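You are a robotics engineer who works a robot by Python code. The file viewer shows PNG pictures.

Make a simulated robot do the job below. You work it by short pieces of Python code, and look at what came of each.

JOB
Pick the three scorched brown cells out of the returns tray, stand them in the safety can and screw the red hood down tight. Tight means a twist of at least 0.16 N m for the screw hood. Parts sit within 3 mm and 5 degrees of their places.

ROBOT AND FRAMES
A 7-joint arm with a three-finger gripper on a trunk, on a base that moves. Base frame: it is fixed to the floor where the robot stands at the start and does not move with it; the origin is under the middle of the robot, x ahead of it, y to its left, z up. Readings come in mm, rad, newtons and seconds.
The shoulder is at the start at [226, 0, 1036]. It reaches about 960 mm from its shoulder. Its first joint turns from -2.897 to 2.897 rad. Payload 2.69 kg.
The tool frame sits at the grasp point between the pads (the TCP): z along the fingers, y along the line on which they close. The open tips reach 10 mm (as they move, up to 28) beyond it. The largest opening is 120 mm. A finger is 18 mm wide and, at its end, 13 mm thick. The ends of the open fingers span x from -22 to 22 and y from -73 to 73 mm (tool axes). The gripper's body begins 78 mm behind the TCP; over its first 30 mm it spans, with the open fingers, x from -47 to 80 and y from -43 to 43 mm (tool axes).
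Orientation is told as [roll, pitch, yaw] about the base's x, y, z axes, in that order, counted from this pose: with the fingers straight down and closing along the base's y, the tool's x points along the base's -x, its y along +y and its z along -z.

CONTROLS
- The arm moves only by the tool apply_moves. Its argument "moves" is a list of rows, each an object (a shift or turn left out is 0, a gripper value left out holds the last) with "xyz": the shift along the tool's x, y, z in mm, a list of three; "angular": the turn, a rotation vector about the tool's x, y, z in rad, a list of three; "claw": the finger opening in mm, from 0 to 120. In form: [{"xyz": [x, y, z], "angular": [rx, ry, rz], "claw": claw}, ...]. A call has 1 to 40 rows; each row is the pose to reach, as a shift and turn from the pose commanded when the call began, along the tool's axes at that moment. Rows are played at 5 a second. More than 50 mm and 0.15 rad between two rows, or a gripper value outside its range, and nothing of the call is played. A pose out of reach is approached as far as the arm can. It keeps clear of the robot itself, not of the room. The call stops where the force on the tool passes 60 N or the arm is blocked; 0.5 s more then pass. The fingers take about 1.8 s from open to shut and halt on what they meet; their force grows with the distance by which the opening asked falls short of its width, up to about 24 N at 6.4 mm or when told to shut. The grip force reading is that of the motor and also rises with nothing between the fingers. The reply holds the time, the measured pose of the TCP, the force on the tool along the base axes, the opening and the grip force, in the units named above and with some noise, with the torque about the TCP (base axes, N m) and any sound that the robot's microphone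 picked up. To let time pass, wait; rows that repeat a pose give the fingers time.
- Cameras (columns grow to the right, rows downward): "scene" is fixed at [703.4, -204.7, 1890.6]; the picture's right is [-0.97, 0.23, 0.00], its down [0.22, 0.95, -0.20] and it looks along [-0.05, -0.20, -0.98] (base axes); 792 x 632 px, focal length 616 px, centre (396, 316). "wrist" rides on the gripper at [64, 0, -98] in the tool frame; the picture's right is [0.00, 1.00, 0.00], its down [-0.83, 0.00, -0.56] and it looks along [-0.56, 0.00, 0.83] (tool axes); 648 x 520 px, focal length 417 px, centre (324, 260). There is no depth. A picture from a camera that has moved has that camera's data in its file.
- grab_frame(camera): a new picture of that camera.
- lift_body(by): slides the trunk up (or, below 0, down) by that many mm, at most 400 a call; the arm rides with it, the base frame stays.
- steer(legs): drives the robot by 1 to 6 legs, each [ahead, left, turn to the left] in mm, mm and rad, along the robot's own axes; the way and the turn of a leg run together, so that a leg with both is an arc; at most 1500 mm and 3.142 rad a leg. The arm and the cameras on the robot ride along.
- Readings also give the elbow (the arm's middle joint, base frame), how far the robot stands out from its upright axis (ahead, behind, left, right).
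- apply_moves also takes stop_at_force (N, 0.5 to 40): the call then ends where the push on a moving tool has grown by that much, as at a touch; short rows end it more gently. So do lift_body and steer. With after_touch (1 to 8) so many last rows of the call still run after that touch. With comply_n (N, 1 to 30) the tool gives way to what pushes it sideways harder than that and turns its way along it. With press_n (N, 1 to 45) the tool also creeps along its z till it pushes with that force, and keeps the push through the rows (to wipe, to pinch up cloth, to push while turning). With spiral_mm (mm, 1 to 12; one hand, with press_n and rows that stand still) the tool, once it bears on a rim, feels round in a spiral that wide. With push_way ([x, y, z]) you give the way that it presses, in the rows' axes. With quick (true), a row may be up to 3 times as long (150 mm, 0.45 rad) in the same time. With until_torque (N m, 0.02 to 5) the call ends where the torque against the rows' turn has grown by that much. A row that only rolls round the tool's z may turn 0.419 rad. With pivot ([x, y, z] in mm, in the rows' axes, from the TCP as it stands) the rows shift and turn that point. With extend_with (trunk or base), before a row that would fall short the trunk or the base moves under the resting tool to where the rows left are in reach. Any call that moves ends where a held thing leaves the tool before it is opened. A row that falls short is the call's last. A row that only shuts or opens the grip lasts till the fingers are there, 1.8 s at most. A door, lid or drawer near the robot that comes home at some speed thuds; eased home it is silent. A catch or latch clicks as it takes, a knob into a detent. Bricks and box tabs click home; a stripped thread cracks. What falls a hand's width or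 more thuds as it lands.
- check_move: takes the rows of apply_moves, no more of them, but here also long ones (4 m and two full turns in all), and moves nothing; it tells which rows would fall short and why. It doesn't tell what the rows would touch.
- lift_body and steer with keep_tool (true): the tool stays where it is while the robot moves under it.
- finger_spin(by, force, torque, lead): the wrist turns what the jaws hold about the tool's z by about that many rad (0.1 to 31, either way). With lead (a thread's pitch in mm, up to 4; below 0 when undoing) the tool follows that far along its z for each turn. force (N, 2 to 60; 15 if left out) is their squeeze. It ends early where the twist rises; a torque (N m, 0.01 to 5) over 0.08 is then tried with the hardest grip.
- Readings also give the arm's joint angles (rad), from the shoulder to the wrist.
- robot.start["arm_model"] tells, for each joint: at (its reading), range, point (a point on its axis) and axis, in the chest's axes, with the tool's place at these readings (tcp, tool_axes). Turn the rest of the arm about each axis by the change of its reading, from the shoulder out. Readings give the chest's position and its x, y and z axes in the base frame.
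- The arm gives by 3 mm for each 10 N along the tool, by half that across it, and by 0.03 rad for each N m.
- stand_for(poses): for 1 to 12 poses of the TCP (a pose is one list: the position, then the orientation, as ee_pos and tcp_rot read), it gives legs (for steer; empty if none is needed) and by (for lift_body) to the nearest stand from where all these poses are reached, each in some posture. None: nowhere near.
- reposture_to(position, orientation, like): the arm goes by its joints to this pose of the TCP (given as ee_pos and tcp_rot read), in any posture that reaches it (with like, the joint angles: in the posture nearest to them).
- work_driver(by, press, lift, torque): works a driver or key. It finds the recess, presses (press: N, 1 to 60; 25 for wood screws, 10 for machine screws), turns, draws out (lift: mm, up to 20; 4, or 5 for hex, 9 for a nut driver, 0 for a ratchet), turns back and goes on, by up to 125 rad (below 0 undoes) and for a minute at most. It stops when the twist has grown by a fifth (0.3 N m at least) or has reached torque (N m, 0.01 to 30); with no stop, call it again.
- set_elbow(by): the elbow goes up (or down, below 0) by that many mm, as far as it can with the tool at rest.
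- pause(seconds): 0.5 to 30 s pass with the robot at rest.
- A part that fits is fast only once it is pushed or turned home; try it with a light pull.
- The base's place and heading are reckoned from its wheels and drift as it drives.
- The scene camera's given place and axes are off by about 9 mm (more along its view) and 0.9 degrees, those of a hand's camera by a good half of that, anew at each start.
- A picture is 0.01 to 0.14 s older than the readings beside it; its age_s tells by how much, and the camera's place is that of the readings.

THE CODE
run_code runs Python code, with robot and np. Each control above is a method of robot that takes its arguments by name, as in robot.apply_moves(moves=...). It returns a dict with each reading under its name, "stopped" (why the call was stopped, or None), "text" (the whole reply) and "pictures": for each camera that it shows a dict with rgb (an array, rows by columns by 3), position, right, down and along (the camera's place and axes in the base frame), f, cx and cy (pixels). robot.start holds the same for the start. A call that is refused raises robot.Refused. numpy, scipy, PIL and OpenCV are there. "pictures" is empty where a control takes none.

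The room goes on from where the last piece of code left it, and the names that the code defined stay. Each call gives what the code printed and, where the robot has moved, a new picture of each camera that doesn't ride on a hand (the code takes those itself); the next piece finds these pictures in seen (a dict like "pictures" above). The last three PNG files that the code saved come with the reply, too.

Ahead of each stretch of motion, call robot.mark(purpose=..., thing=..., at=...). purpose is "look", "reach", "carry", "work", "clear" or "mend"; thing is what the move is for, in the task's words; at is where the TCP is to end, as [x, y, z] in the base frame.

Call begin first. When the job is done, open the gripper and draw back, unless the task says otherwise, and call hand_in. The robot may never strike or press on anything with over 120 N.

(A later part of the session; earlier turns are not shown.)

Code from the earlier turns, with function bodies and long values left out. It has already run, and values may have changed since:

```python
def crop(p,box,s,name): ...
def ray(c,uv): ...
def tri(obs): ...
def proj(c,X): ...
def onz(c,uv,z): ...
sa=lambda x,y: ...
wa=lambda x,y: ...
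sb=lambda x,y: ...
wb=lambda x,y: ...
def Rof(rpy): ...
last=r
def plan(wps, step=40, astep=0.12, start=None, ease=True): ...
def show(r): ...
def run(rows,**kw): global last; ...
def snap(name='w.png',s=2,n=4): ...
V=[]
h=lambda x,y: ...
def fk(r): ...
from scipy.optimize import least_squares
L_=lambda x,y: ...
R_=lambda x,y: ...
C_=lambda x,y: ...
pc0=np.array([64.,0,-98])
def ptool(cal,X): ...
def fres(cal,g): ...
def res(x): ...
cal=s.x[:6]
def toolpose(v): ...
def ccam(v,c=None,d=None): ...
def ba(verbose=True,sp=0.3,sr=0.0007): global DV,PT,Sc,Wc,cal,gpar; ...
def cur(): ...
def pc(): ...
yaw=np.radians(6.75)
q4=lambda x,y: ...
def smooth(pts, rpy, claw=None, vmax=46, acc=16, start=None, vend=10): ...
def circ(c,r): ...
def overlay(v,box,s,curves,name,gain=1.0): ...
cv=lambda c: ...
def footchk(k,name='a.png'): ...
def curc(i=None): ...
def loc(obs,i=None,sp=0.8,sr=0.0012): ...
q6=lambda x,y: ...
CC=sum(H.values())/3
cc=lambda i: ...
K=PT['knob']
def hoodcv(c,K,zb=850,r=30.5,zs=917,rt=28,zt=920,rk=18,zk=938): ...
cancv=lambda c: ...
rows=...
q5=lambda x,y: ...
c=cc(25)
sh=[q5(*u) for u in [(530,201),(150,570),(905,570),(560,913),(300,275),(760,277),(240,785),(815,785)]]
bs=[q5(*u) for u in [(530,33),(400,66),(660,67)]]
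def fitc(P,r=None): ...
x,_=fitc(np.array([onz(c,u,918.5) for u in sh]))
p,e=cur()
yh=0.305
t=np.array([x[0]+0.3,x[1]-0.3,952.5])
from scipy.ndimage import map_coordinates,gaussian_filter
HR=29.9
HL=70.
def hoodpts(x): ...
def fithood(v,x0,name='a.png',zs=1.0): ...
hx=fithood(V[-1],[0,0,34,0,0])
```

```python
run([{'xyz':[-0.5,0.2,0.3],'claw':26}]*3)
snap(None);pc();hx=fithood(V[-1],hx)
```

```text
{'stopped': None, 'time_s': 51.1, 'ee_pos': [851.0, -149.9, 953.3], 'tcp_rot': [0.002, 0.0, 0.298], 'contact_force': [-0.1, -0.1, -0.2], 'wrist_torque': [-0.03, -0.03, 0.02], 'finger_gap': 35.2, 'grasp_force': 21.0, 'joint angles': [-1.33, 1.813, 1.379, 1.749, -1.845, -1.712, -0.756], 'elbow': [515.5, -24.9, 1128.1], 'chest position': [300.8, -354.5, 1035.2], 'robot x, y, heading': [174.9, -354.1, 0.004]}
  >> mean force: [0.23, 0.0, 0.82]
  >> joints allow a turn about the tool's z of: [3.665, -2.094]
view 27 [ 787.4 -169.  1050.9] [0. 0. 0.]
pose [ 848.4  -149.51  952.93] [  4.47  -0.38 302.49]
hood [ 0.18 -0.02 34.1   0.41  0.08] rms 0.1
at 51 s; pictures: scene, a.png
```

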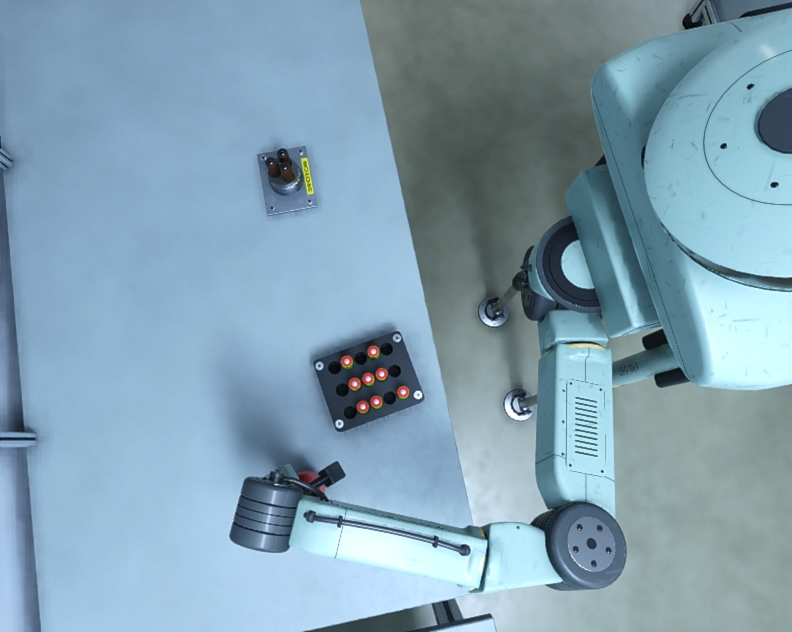

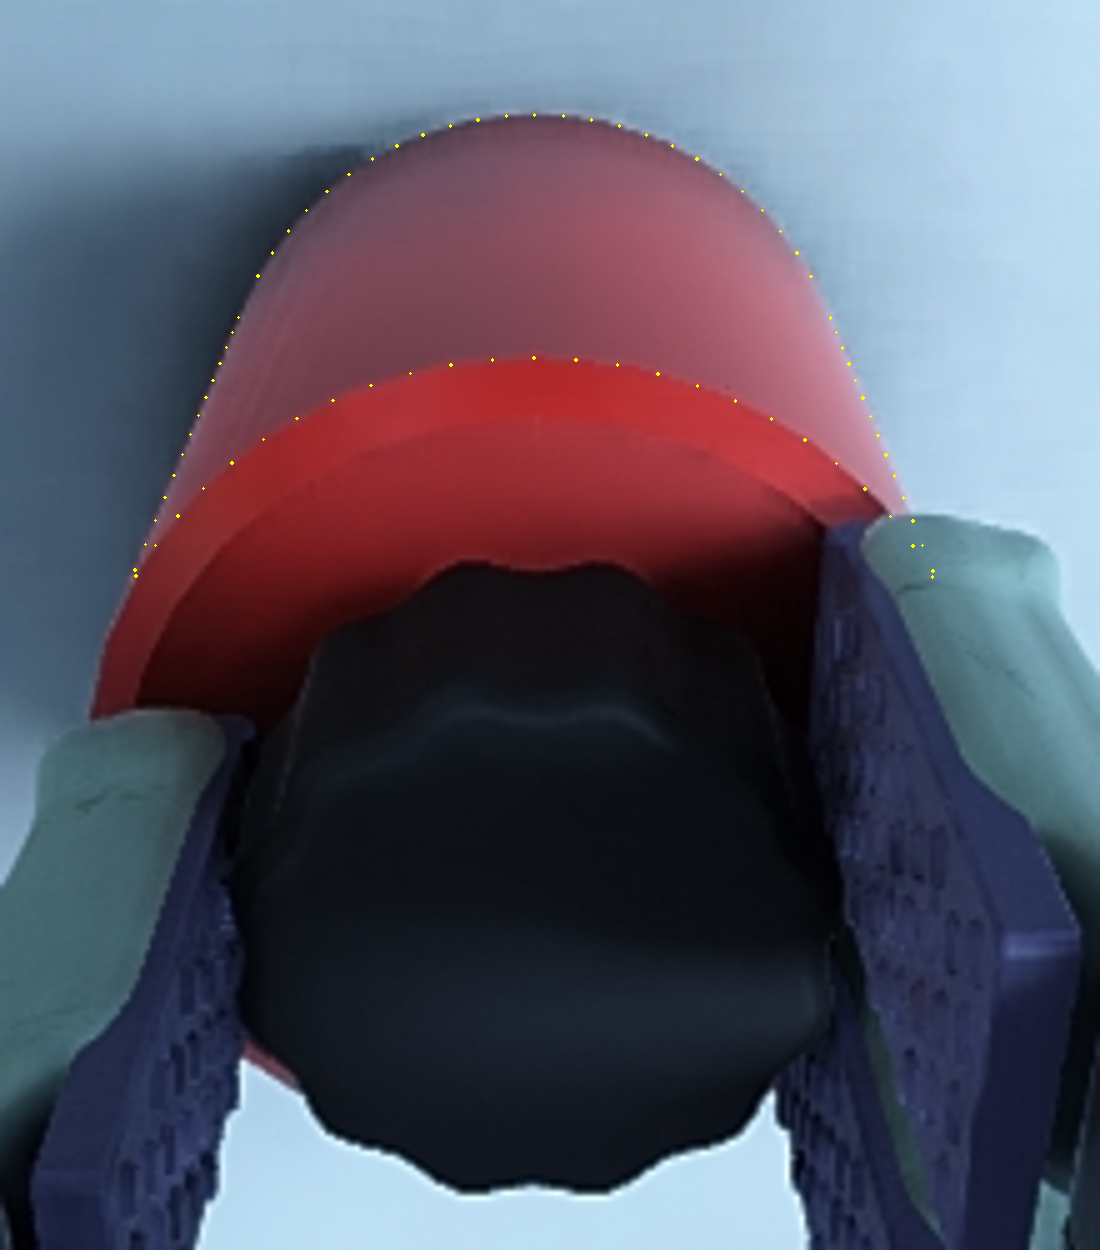

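```python
p,e=cur();p=np.array([848.8,-149.2,952.7]);e=np.array([0.002,0,0.299])
robot.mark(purpose='carry',thing='red hood onto the safety can',at=[773.7,-686.4,985])
t=CC
rows=smooth([p+[0,0,50],p+[-1,-10,80],p+[-4,-35,101],p+[-10,-75,110],[t[0]+4,t[1]+30,1062],[t[0]+1,t[1]+6,1058],[t[0],t[1],1050]],[0,0,0.3],acc=12,start=(p,e),vmax=44,vend=8)
ck=robot.check_move(moves=rows)['text'];print(ck)
if ck.startswith('every'):
    run(rows);snap();pc();hx=fithood(V[-1],hx)
```

```text
every row is in reach
{'stopped': None, 'time_s': 55.1, 'ee_pos': [773.8, -687.4, 1050.8], 'tcp_rot': [0.001, 0.0, 0.298], 'contact_force': [-0.7, -0.4, -1.0], 'wrist_torque': [0.01, -0.03, 0.01], 'finger_gap': 35.2, 'grasp_force': 21.3, 'joint angles': [-0.15, 2.032, 1.356, 1.571, -2.04, -1.761, -1.812], 'elbow': [722.1, -335.5, 1203.1], 'chest position': [300.9, -354.6, 1035.2], 'robot x, y, heading': [174.9, -354.1, 0.004]}
  >> joints allow a turn about the tool's z of: [4.887, -1.222]
view 28 [ 712.  -706.3 1148.5] [0. 0. 0.]
pose [ 773.07 -687.13 1050.5 ] [  0.04  -0.04 304.04]
hood [ 0.1  -0.1  34.28  0.39  0.1 ] rms 0.17
at 55 s; pictures: scene, w.png, a.png
```

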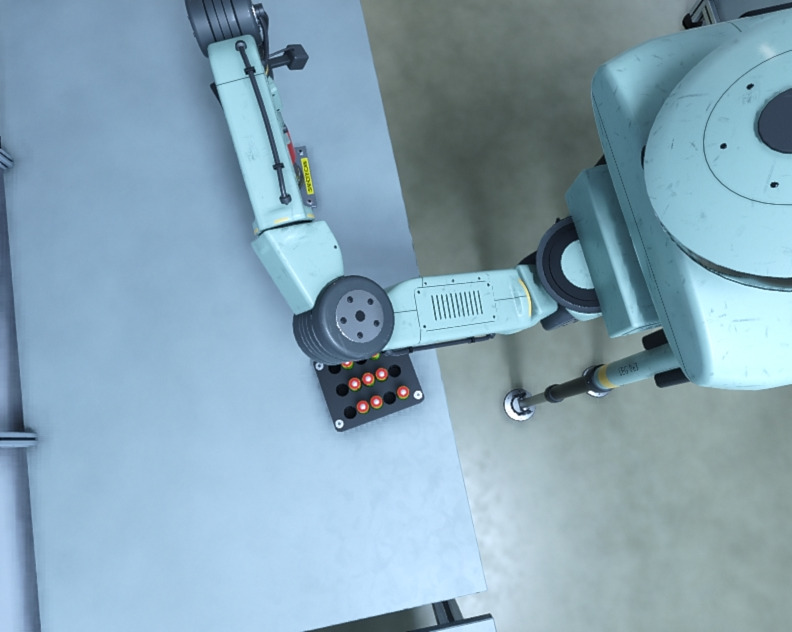

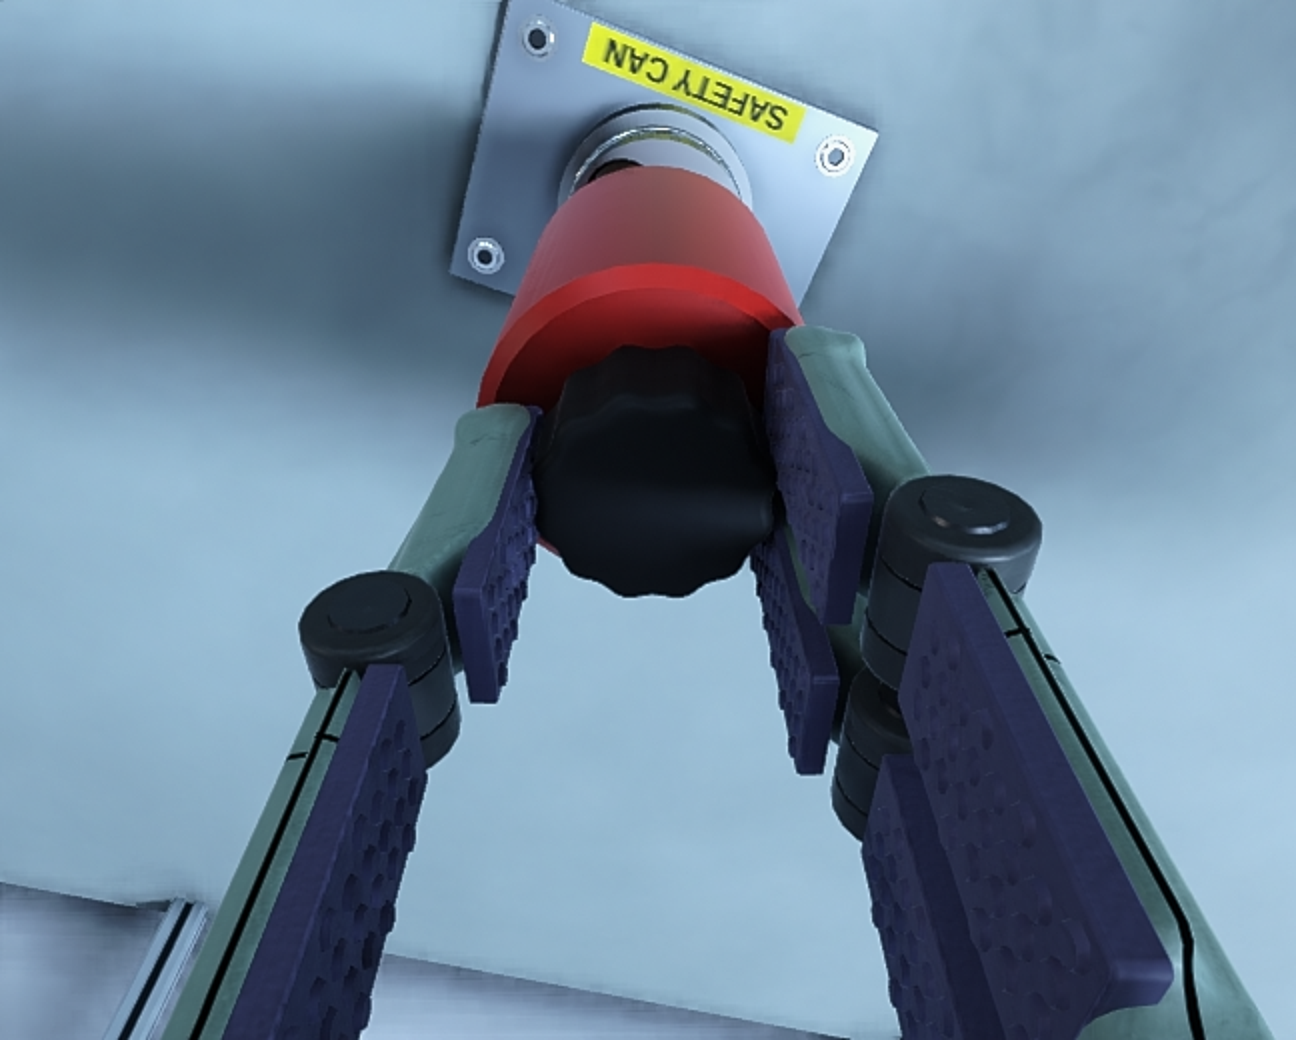

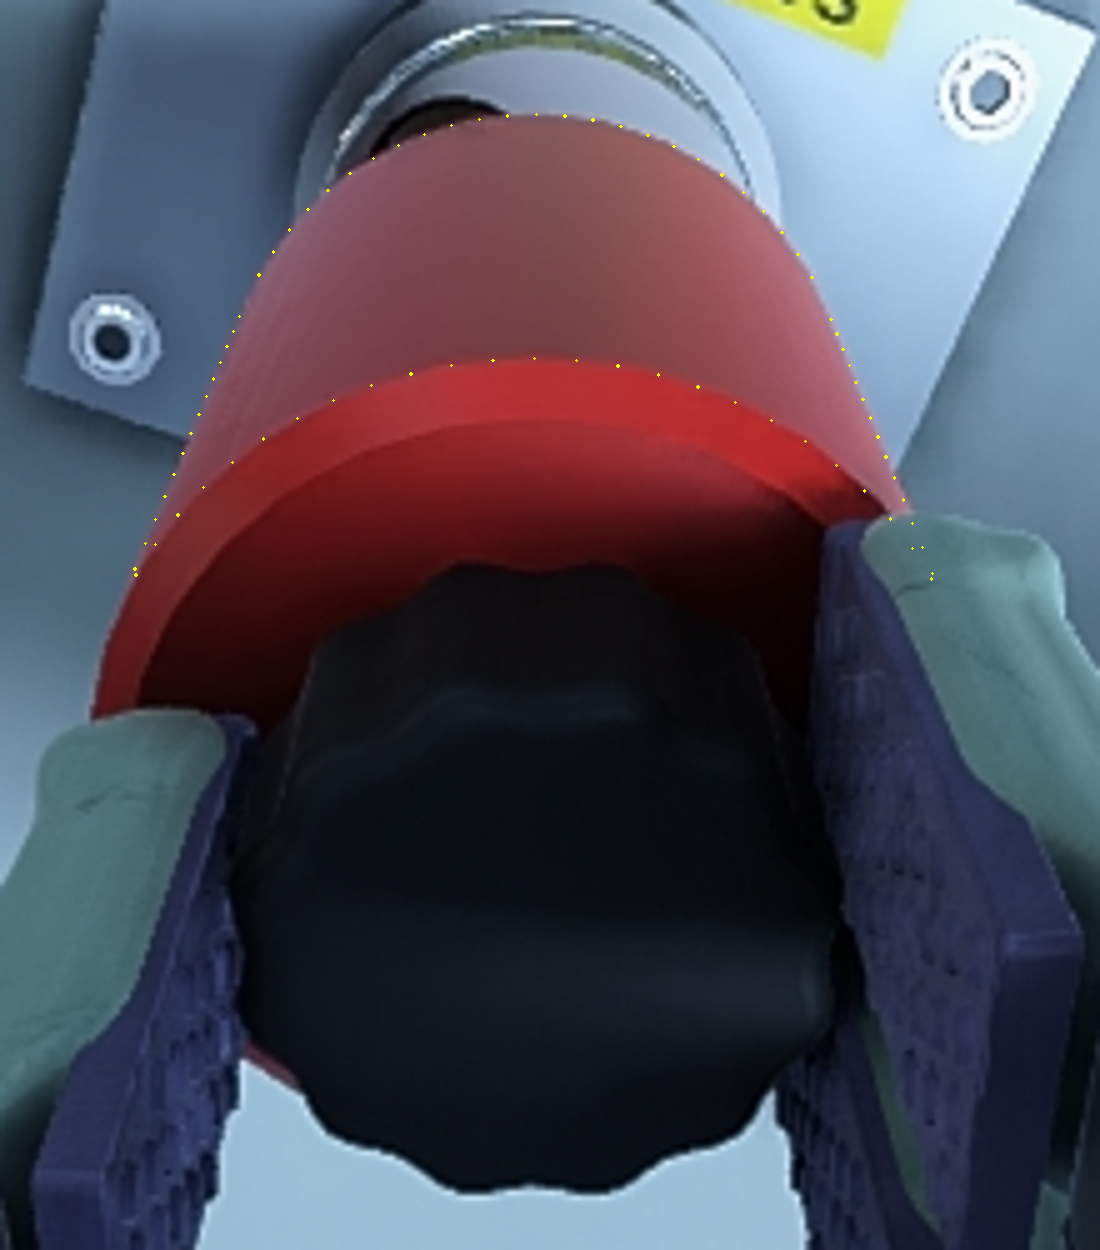

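```python
p,e=loc([('p1',h(538,37)),('p2',q5(988,90)),('p4',q5(115,339))],sp=1.2)
CB=np.mean([PT[k] for k in('p1','p2','p3','p4')],0);print(CC,CB,(PT['p2']+PT['p4'])/2)
CA=np.r_[(CC[:2]+CB[:2])/2,CC[2]]
hf=np.array([hx[3],hx[4],hx[2]+HL]);d=p+Rof(e)@hf-CA;print('foot-can',d)
q=p-[d[0],d[1],0]
run(plan([(q+[0,0,-8],None,None,5),(q+[0,0,-(d[2]-4.5)],None,None,5)],start=(p,e)),stop_at_force=4)
snap();pc()
```

```text
loc [0.58 0.01 0.37] [-0.04 -0.16 -0.01] cost 0.56
[ 773.69 -686.52  891.59] [ 773.46 -686.73  855.05] [ 773.58 -686.66  855.04]
foot-can [-0.31 -0.51 55.  ]
{'stopped': None, 'time_s': 57.7, 'ee_pos': [774.4, -686.2, 999.6], 'tcp_rot': [0.001, 0.0, 0.298], 'contact_force': [-0.2, -0.3, -1.4], 'wrist_torque': [0.06, -0.02, 0.0], 'finger_gap': 35.2, 'grasp_force': 21.6, 'joint angles': [-0.173, 1.972, 1.41, 1.662, -1.988, -1.681, -1.84], 'elbow': [732.6, -332.4, 1179.7], 'chest position': [302.4, -353.6, 1034.9], 'robot x, y, heading': [174.9, -354.1, 0.004]}
  >> joints allow a turn about the tool's z of: [4.887, -1.222]
view 29 [ 712.6 -705.1 1098. ] [0. 0. 0.]
pose [ 773.55 -686.12  999.89] [ -1.28   1.67 303.86]
at 58 s; pictures: scene, w.png
```

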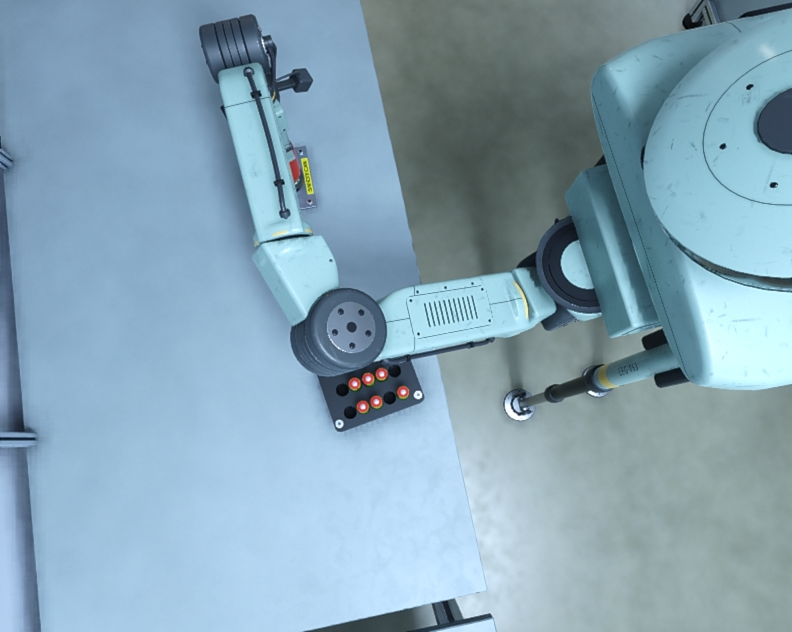

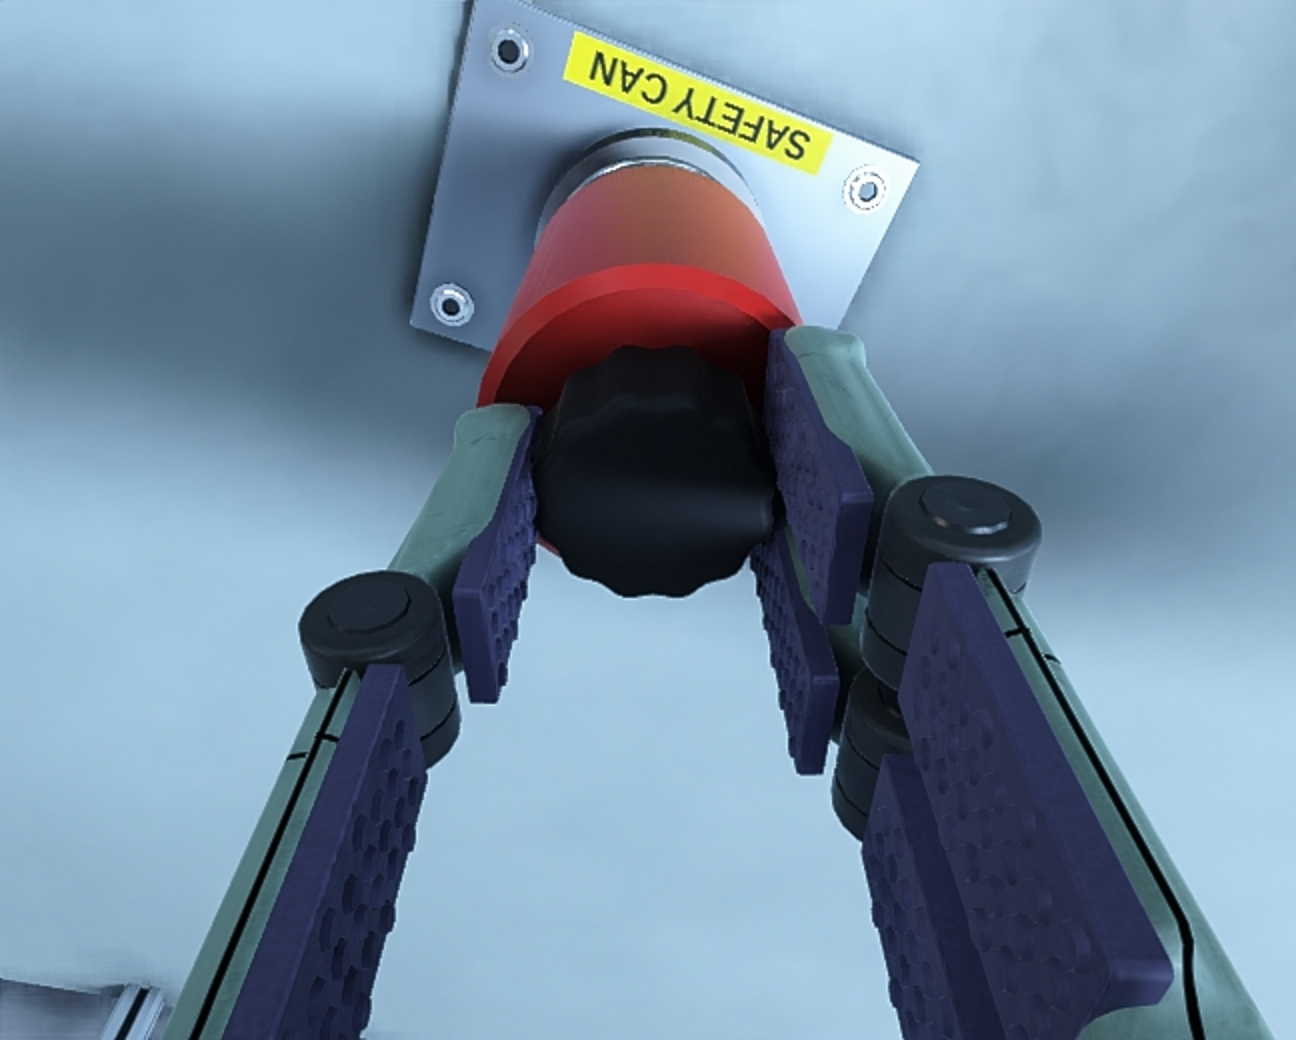

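```python
p,e=loc([('p1',h(510,48.5)),('p2',h(865,188.5)),('p4',h(452,304))],sp=1.2)
d=p+Rof(e)@hf-CA;print('foot-can',d,p)
q=p-[d[0],d[1],0]
run(plan([(q+[0,0,-2],None,None,5),(q+[0,0,-28],None,None,2.5)],start=(p,e)),stop_at_force=4)
snap();pc();fithood(V[-1],hx)
```

```text
loc [0.74 0.65 0.51] [ 0.15 -0.05 -0.13] cost 0.58
foot-can [0.19 0.98 4.54] [ 774.29 -685.47 1000.41]
{'stopped': "stopped in row 9: the force on the tool changed by as much as was asked; the commanded pose now lies on the row's line, as far along as the tool got", 'time_s': 60.0, 'ee_pos': [773.4, -686.4, 982.3], 'tcp_rot': [0.002, 0.0, 0.298], 'contact_force': [-0.2, 0.0, -0.8], 'wrist_torque': [0.07, 0.02, -0.04], 'finger_gap': 35.2, 'grasp_force': 20.9, 'joint angles': [-0.171, 1.948, 1.429, 1.684, -1.963, -1.662, -1.852], 'elbow': [736.2, -327.5, 1171.3], 'chest position': [302.4, -353.5, 1035.0], 'robot x, y, heading': [174.9, -354.1, 0.004]}
  >> joints allow a turn about the tool's z of: [4.887, -1.222]
  >> stopped in row 9: the force on the tool changed by as much as was asked; the commanded pose now lies on the row's line, as far along as the tool got
view 30 [ 713.  -704.8 1079.8] [0. 0. 0.]
pose [ 773.99 -685.73  981.73] [  0.94   1.03 301.69]
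hood [ 0.01 -0.03 34.55  0.32 -0.09] rms 0.19
at 60 s; pictures: scene, w.png, a.png
```

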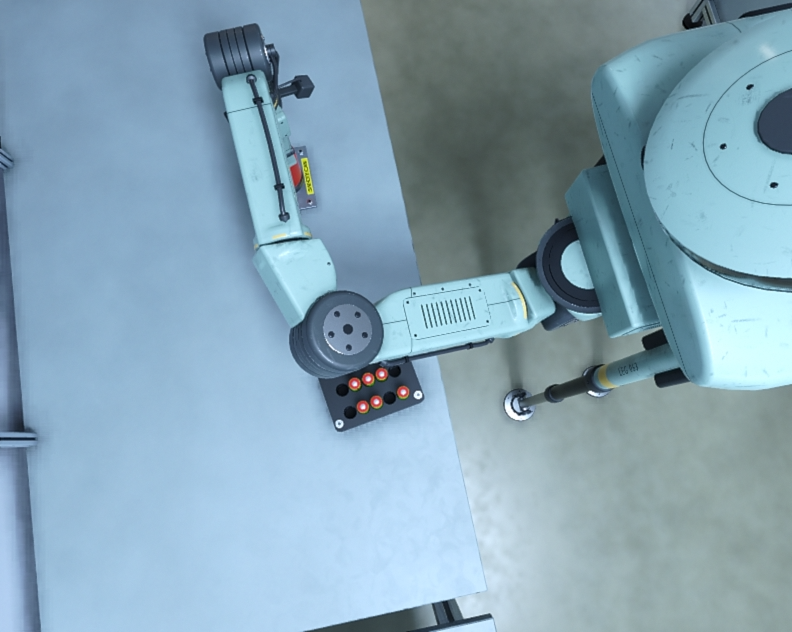

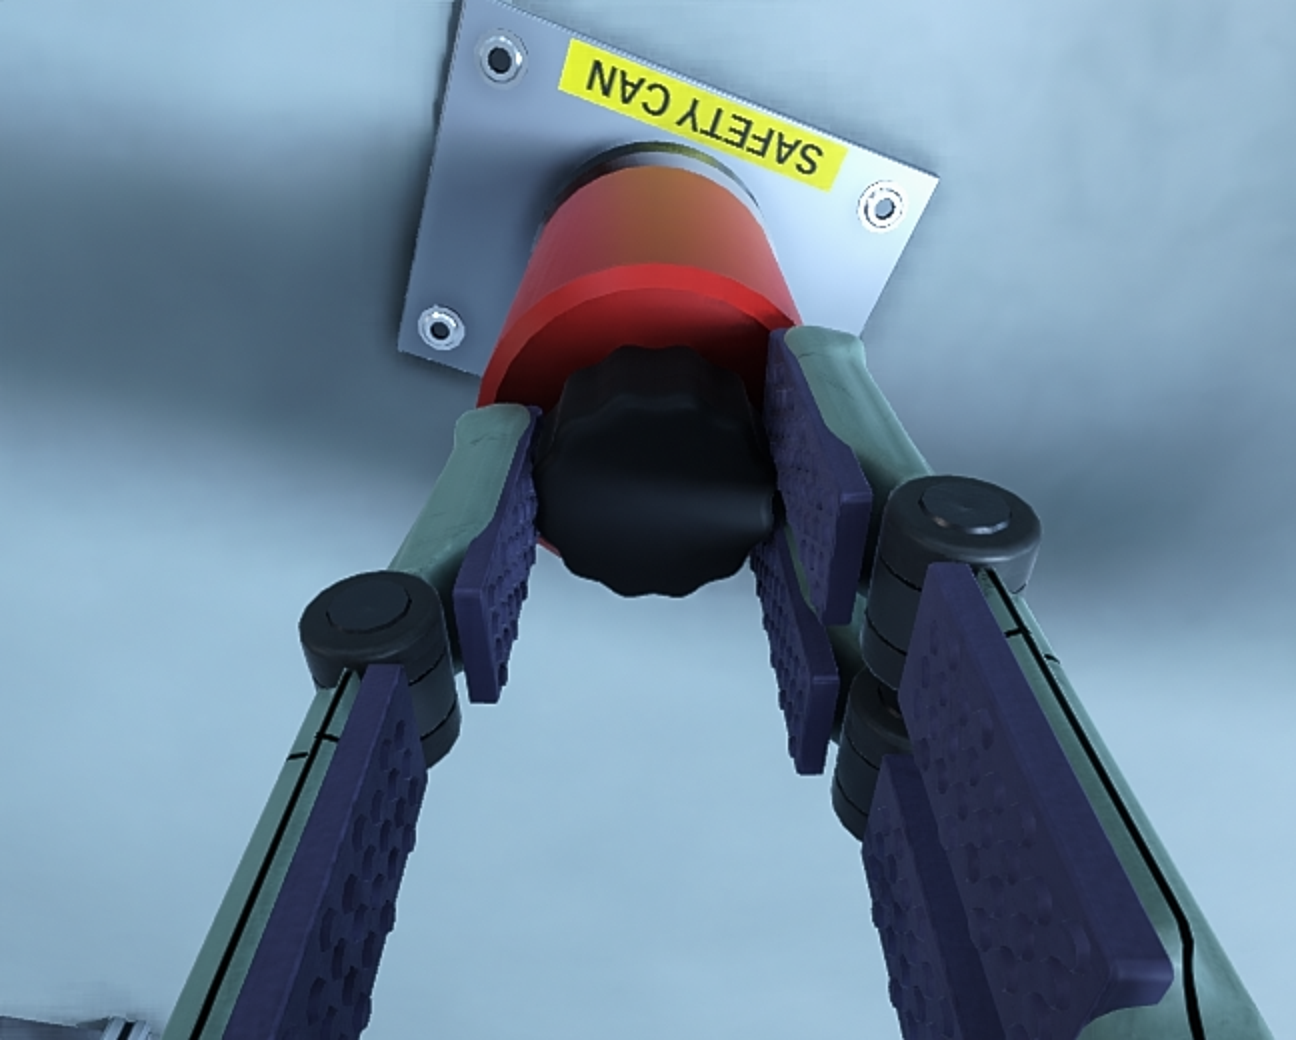

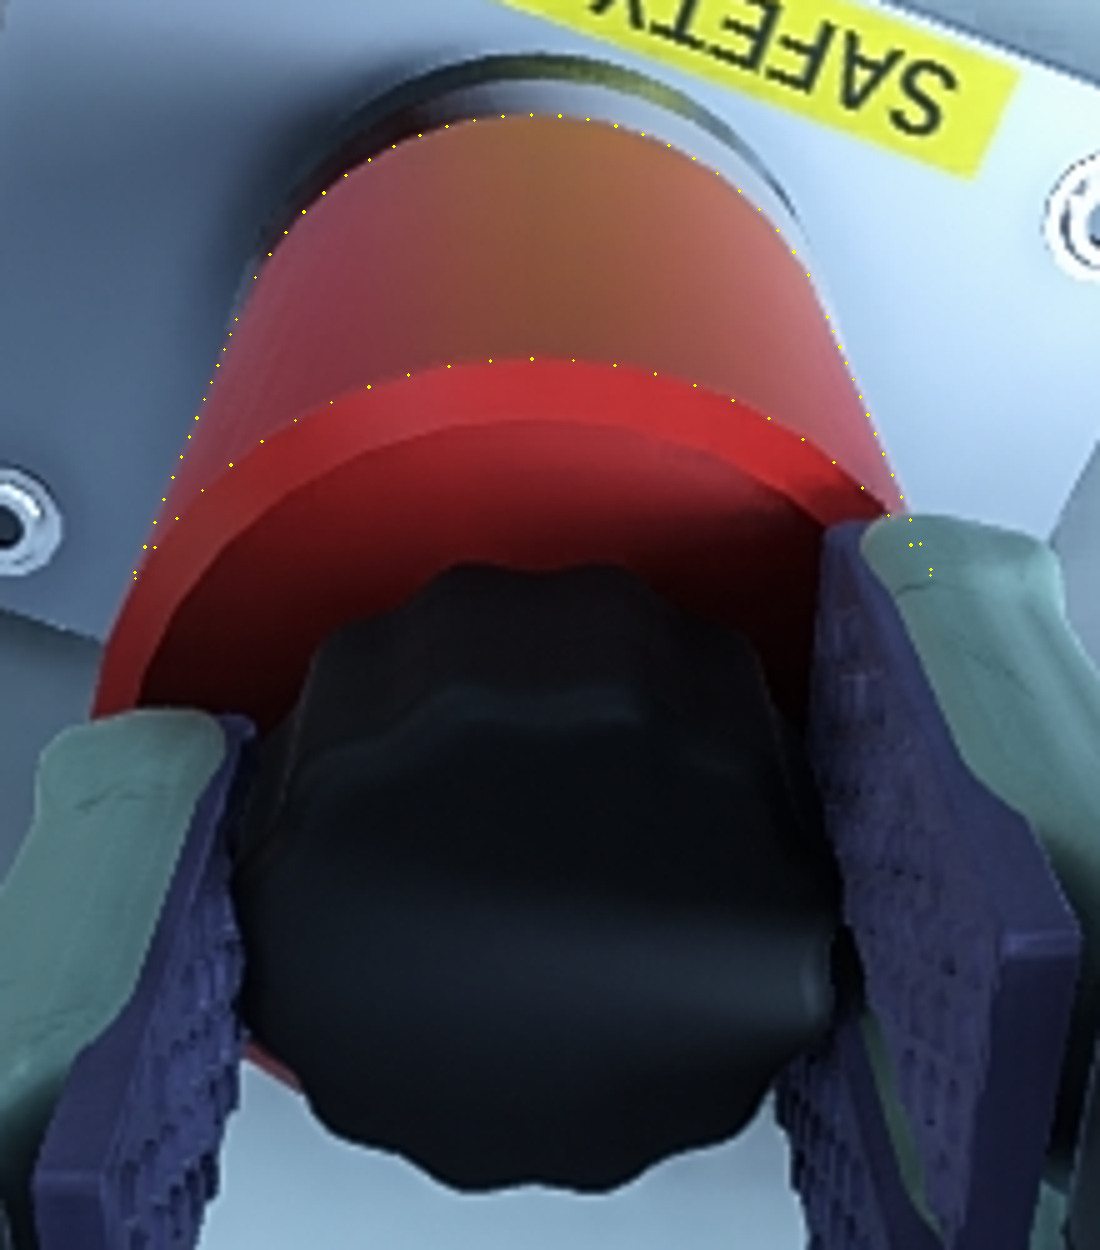

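```python
p,e=loc([('p1',h(501,57)),('p2',h(882,205.5)),('p4',h(441.5,327))],sp=1.5);print('foot',p+Rof(e)@hf)
robot.mark(purpose='work',thing='screw the red hood down',at=[773.6,-686.6,974])
angs=[0.12,0.36]+list(np.arange(0.70,4.45,0.34))+[4.6]
rows=[{'angular':[0,0,float(a)]} for a in angs]
ck=robot.check_move(moves=rows)['text'];print(ck)
if ck.startswith('every'):
    run(rows,press_n=5,until_torque=0.2);snap();pc();fithood(V[-1],hx)
```

```text
loc [ 0.19 -0.66  1.04] [-0.13 -0.07  0.21] cost 0.51
foot [ 773.65 -686.35  878.5 ]
every row is in reach
{'stopped': None, 'time_s': 63.5, 'ee_pos': [773.0, -685.7, 979.1], 'tcp_rot': [-0.001, -0.004, 1.975], 'contact_force': [-2.8, 4.8, 1.4], 'wrist_torque': [0.06, 0.0, 0.04], 'finger_gap': 35.2, 'grasp_force': 20.4, 'joint angles': [-0.056, 1.58, 1.108, 1.686, -1.641, -2.035, 2.662], 'elbow': [764.3, -363.3, 1054.1], 'chest position': [302.2, -353.2, 1035.0], 'robot x, y, heading': [174.9, -354.1, 0.004]}
  >> joints allow a turn about the tool's z of: [0.349, -5.76]
view 31 [ 797.2 -744.8 1077.8] [0. 0. 0.]
pose [ 771.66 -685.47  980.19] [  -1.31   -6.04 1979.34]
hood [-0.15  0.11 34.73  0.58  0.28] rms 0.22
at 63 s; pictures: scene, w.png, a.png
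```

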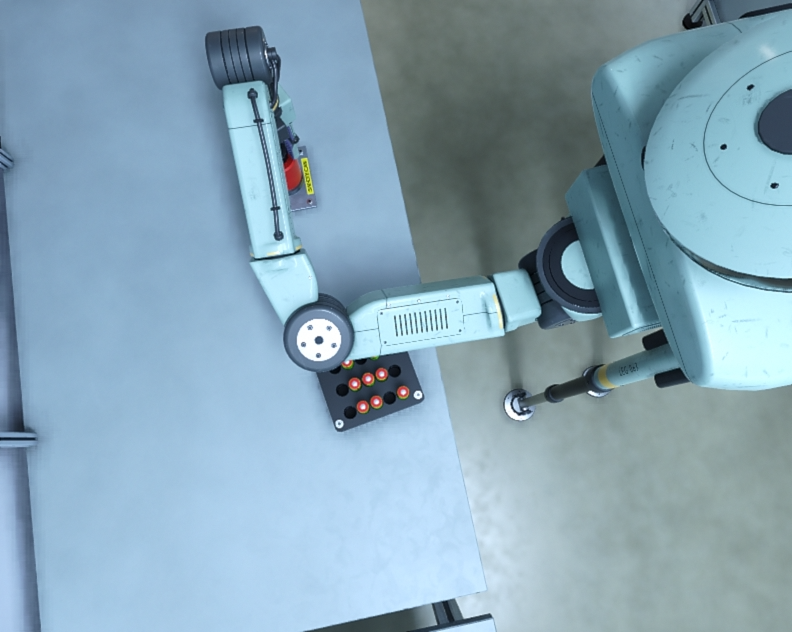

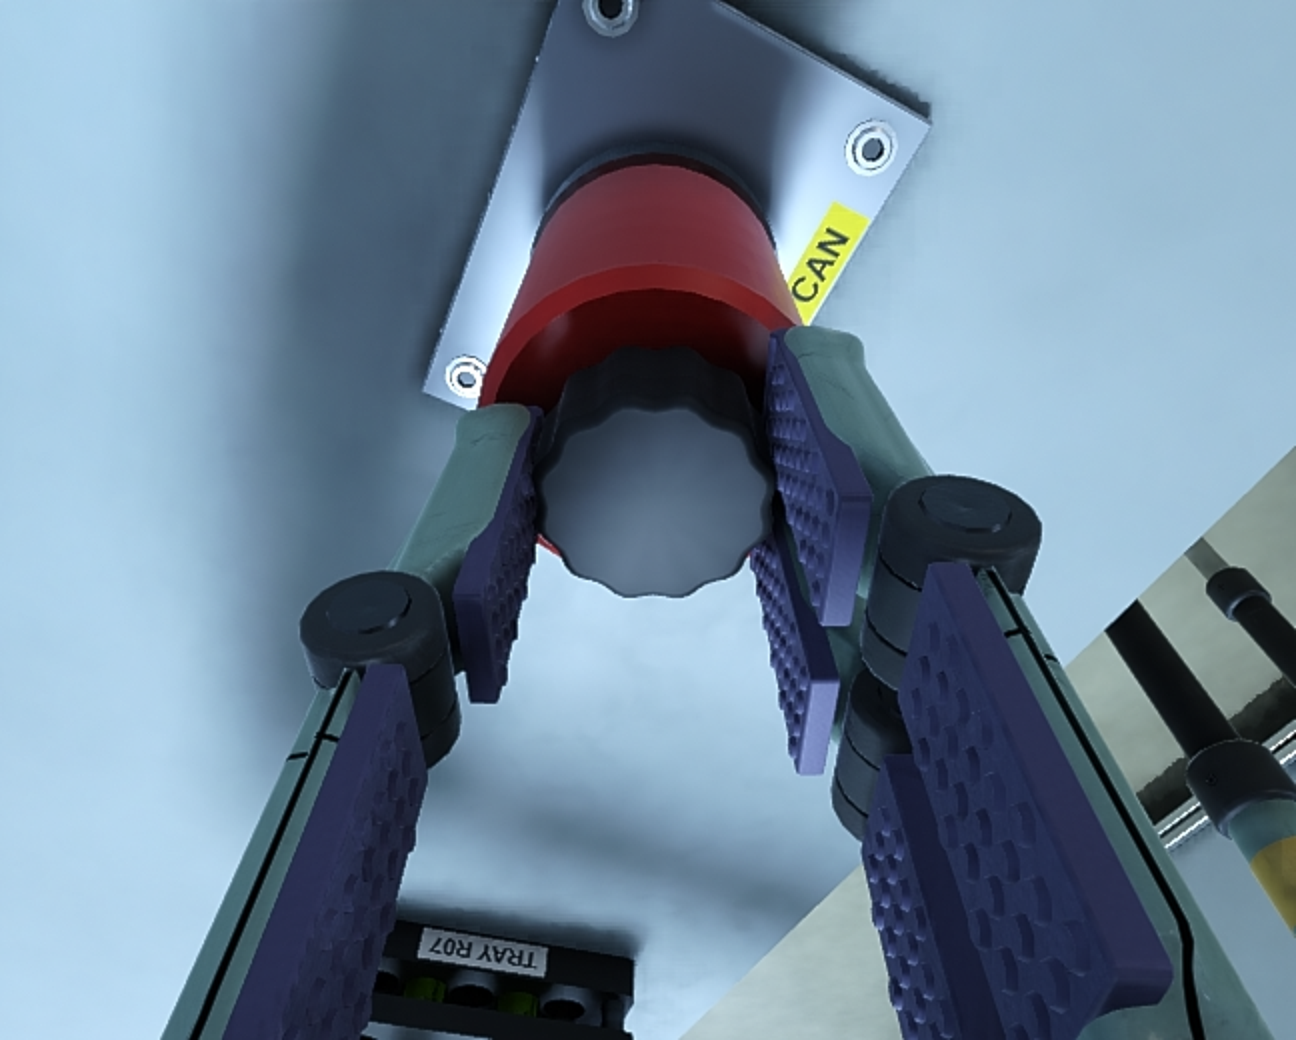

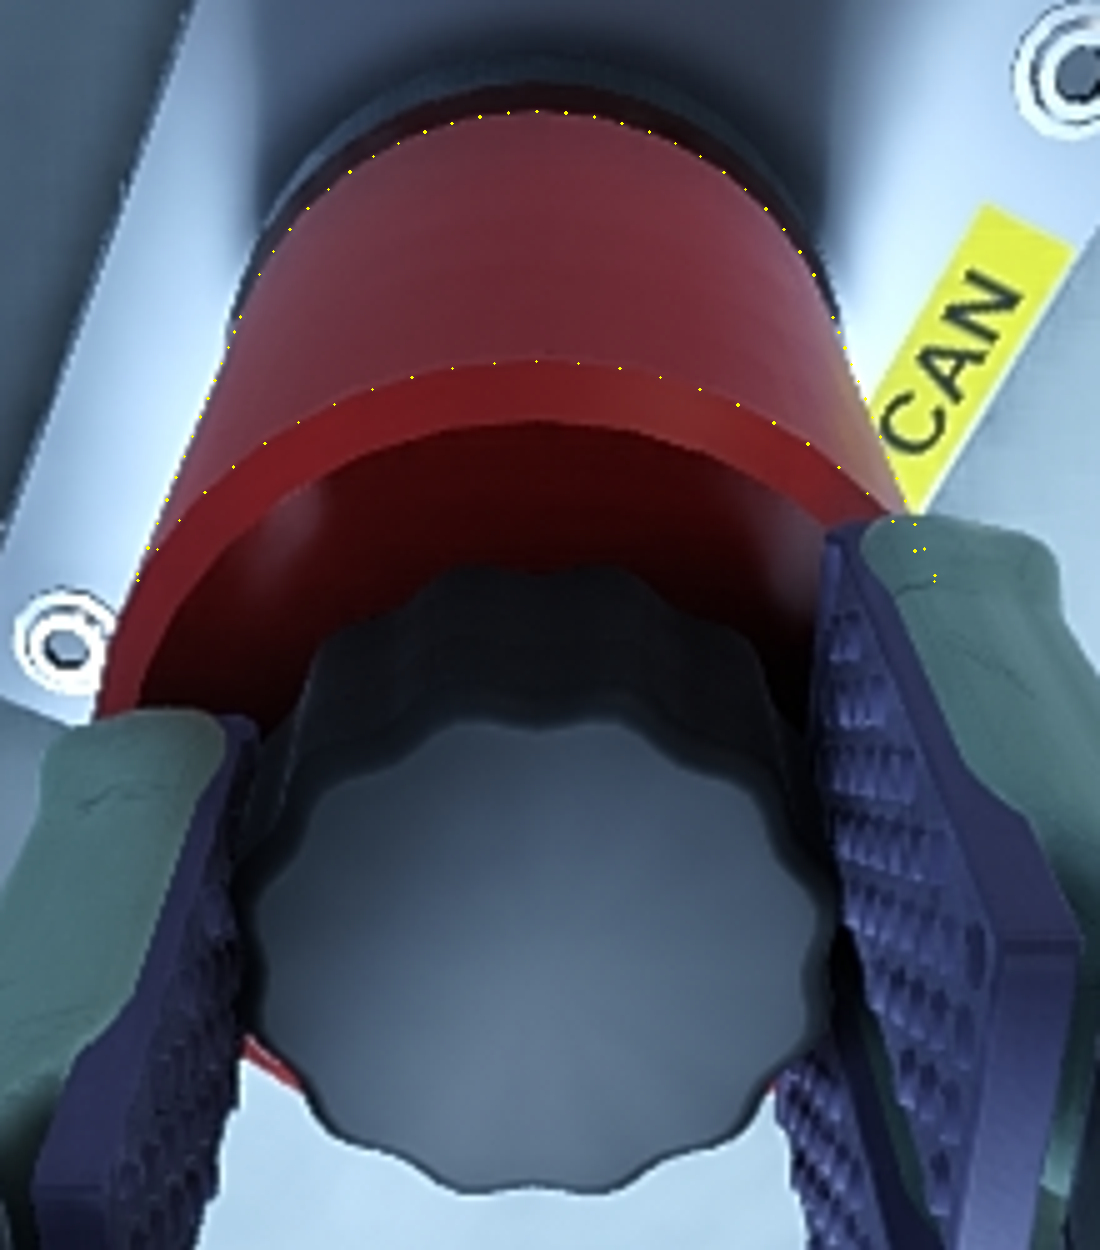

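```python
p,e=loc([('p4',h(611,7)),('p1',h(871,147.5)),('p3',h(467.5,376.5))],sp=1.5);print('foot',p+Rof(e)@hf,p)
def sweep(total,v=0.38,a=0.14):
    n=1
    while True:
        s=np.array([min(v,a*(i+1),a*(n-i)) for i in range(n)])
        if s.sum()>=abs(total): return np.cumsum(s)*total/s.sum()
        n+=1
back=-9*np.pi/6
rows=[{'claw':47}]+[{'xyz':[0,0,-0.8],'angular':[0,0,float(a)]} for a in sweep(back)]
rows[1]['angular']=[0,0,-0.1]
ck=robot.check_move(moves=rows)['text'];print(ck)
if ck.startswith('every'):
    run(rows);snap();pc();fithood(V[-1],hx)
```

```text
loc [ 1.95 -1.49  0.45] [-0.44  0.1  -0.09] cost 9.63
foot [ 773.53 -686.78  876.36] [ 773.6  -686.97  980.64]
every row is in reach
{'stopped': None, 'time_s': 67.7, 'ee_pos': [773.9, -688.4, 979.4], 'tcp_rot': [0.0, -0.001, 0.414], 'contact_force': [-0.1, 0.0, 0.4], 'wrist_torque': [0.0, 0.01, 0.0], 'finger_gap': 47.7, 'grasp_force': 0.1, 'joint angles': [-0.168, 1.944, 1.433, 1.682, -1.96, -1.658, -1.969], 'elbow': [735.9, -332.1, 1168.7], 'chest position': [302.3, -353.6, 1034.8], 'robot x, y, heading': [174.8, -354.1, 0.004]}
  >> joints allow a turn about the tool's z of: [5.061, -1.047]
view 32 [ 715.  -713.3 1077.2] [0. 0. 0.]
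pose [ 773.38 -687.09  979.19] [  1.42   0.09 419.82]
hood [-0.39  0.97 34.24  0.02  0.77] rms 0.11
at 68 s; pictures: scene, w.png, a.png
```

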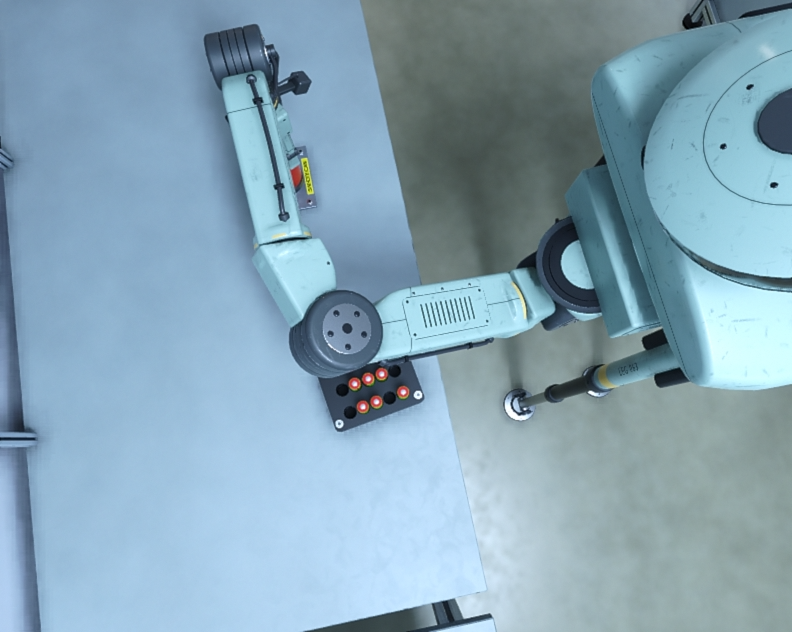

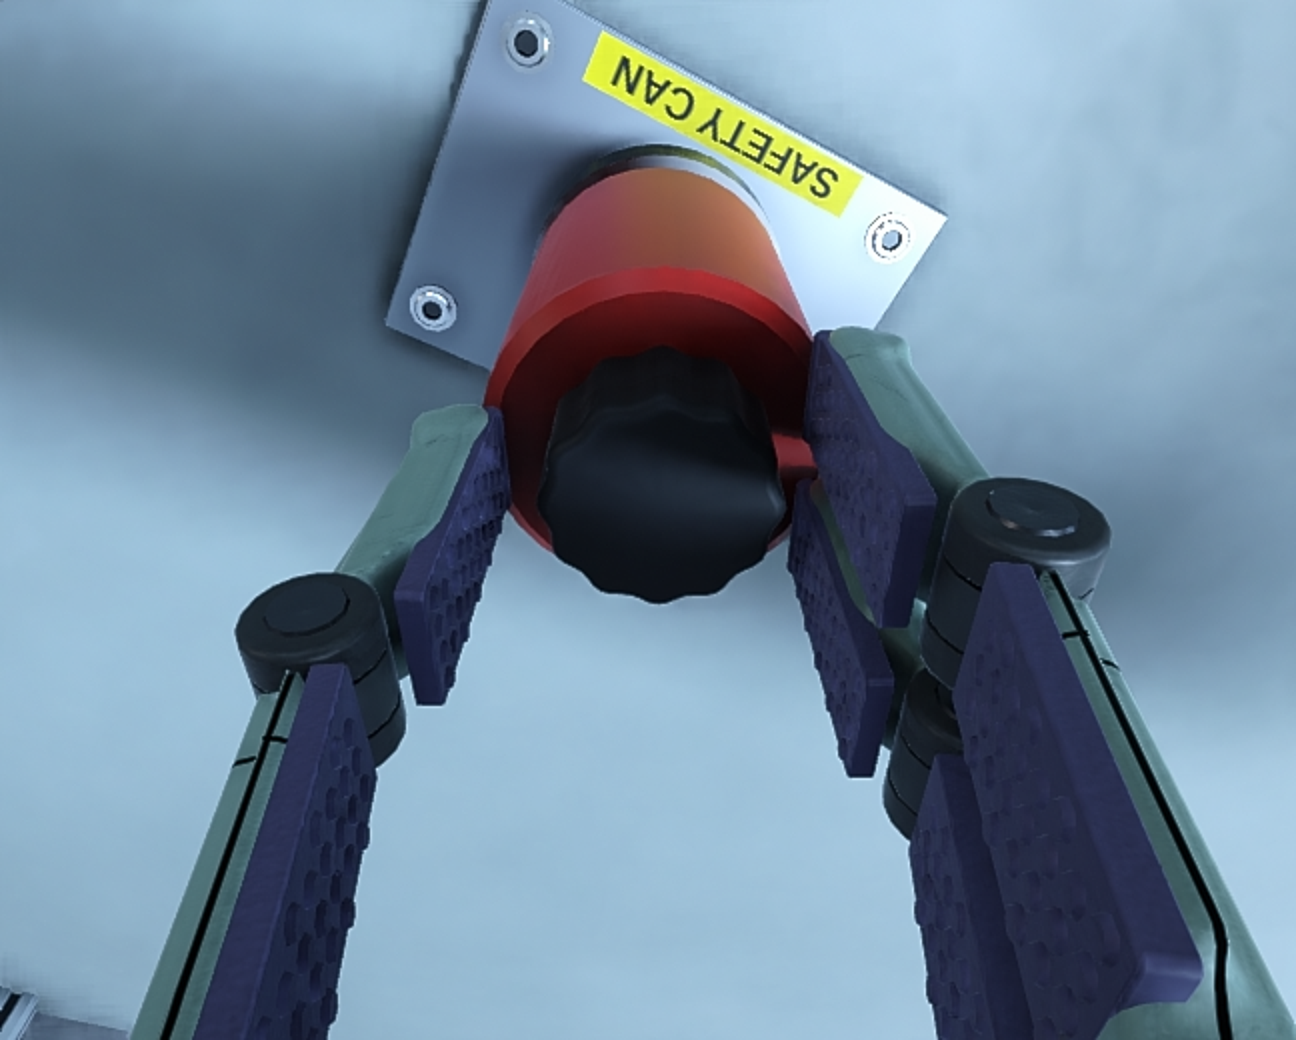

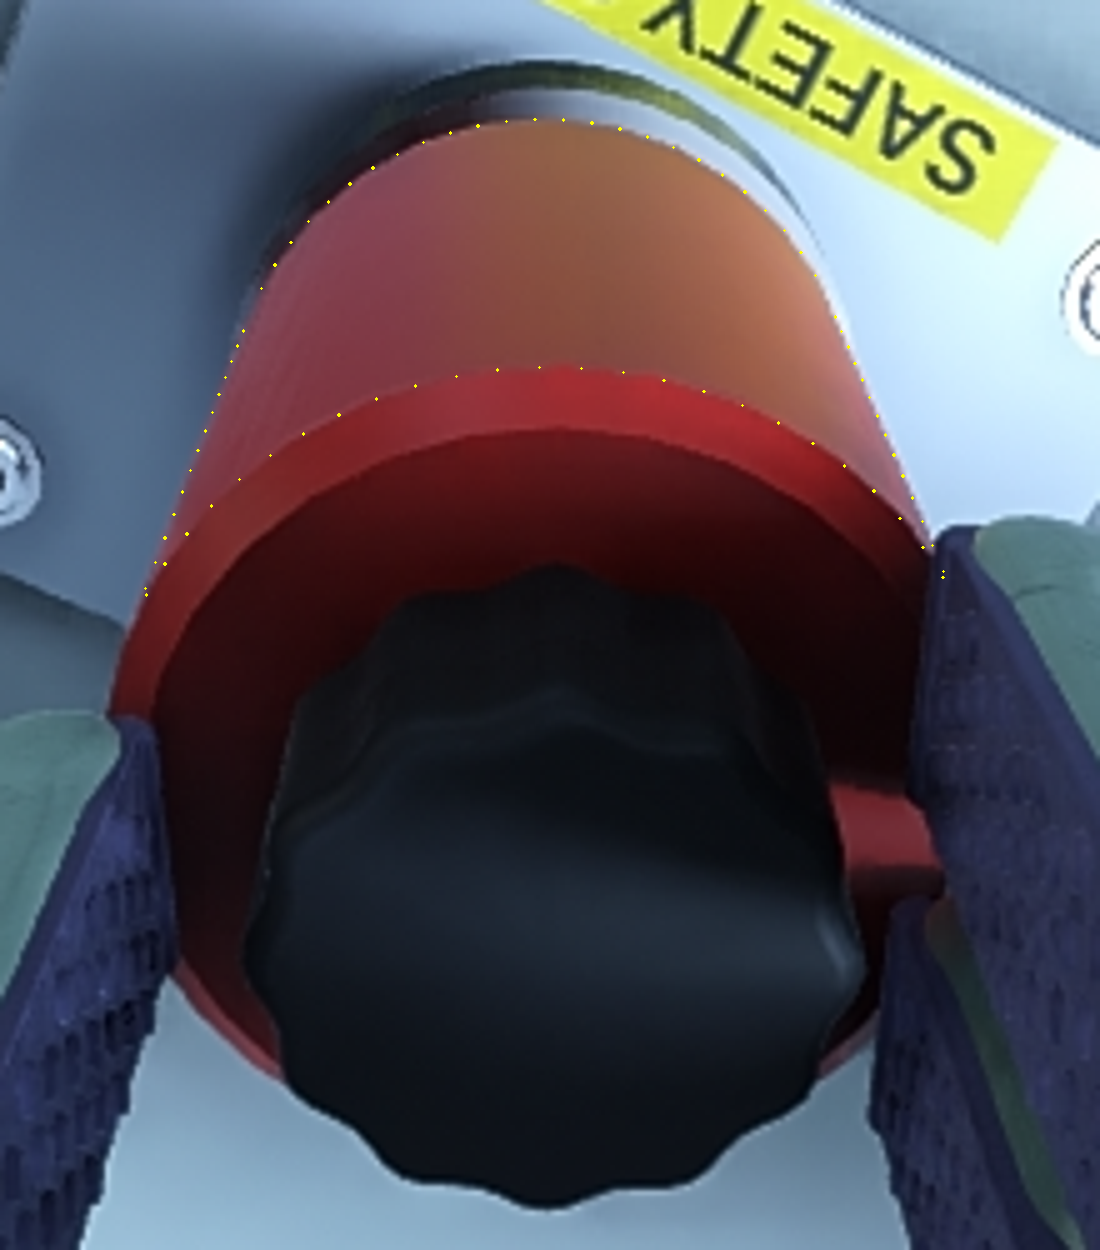

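```python
def hoodworld(p,e,x): 
    R=Rof(e);t=p+R@x[:3];b=p+R@np.array([x[3],x[4],x[2]+HL]);print('hood foot',b,'tilt deg',np.degrees((t-b)[:2]/HL));return b
p,e=loc([('p1',h(528,40.5)),('p2',h(888.5,237)),('p4',h(433,308))],sp=1.5);hoodworld(p,e,np.array([-0.39,0.97,34.24,0.02,0.77]))
run([{'xyz':[-0.3,0.8,0],'claw':26}]*3)
if last['grasp_force']>12:
    run([{'angular':[0,0,float(a)]} for a in sweep(3.9,0.32)],press_n=4,until_torque=0.14);snap();pc();hx2=fithood(V[-1],hx)
```

```text
loc [ 0.71 -0.19  0.89] [ 0.13  0.09 -0.21] cost 1.0
hood foot [ 773.68 -686.44  875.85] tilt deg [0.28 0.21]
{'stopped': None, 'time_s': 68.9, 'ee_pos': [774.0, -685.1, 980.5], 'tcp_rot': [0.001, -0.001, 0.414], 'contact_force': [1.4, -0.3, 3.5], 'wrist_torque': [-0.02, -0.01, -0.05], 'finger_gap': 35.2, 'grasp_force': 19.1, 'joint angles': [-0.173, 1.944, 1.431, 1.688, -1.96, -1.658, -1.969], 'elbow': [735.7, -327.4, 1168.3], 'chest position': [302.3, -353.5, 1034.8], 'robot x, y, heading': [174.9, -354.1, 0.004]}
  >> mean force: [0.98, -0.01, 2.45]
  >> joints allow a turn about the tool's z of: [5.061, -1.047]
{'stopped': None, 'time_s': 72.2, 'ee_pos': [772.5, -685.8, 978.0], 'tcp_rot': [0.0, 0.0, 2.794], 'contact_force': [-1.2, 0.3, 4.7], 'wrist_torque': [0.02, 0.07, 0.02], 'finger_gap': 35.2, 'grasp_force': 19.3, 'joint angles': [-0.066, 1.588, 1.122, 1.695, -1.649, -2.014, 1.845], 'elbow': [762.0, -361.5, 1055.9], 'chest position': [302.0, -353.4, 1034.9], 'robot x, y, heading': [174.9, -354.1, 0.004]}
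  >> joints allow a turn about the tool's z of: [1.047, -4.887]
view 33 [ 832.  -706.2 1076.5] [0. 0. 0.]
pose [ 771.95 -684.71  978.36] [   1.13    2.25 2796.22]
hood [-1.68  0.02 40.7   1.08  0.62] rms 0.63
at 72 s; pictures: scene, w.png, a.png
```

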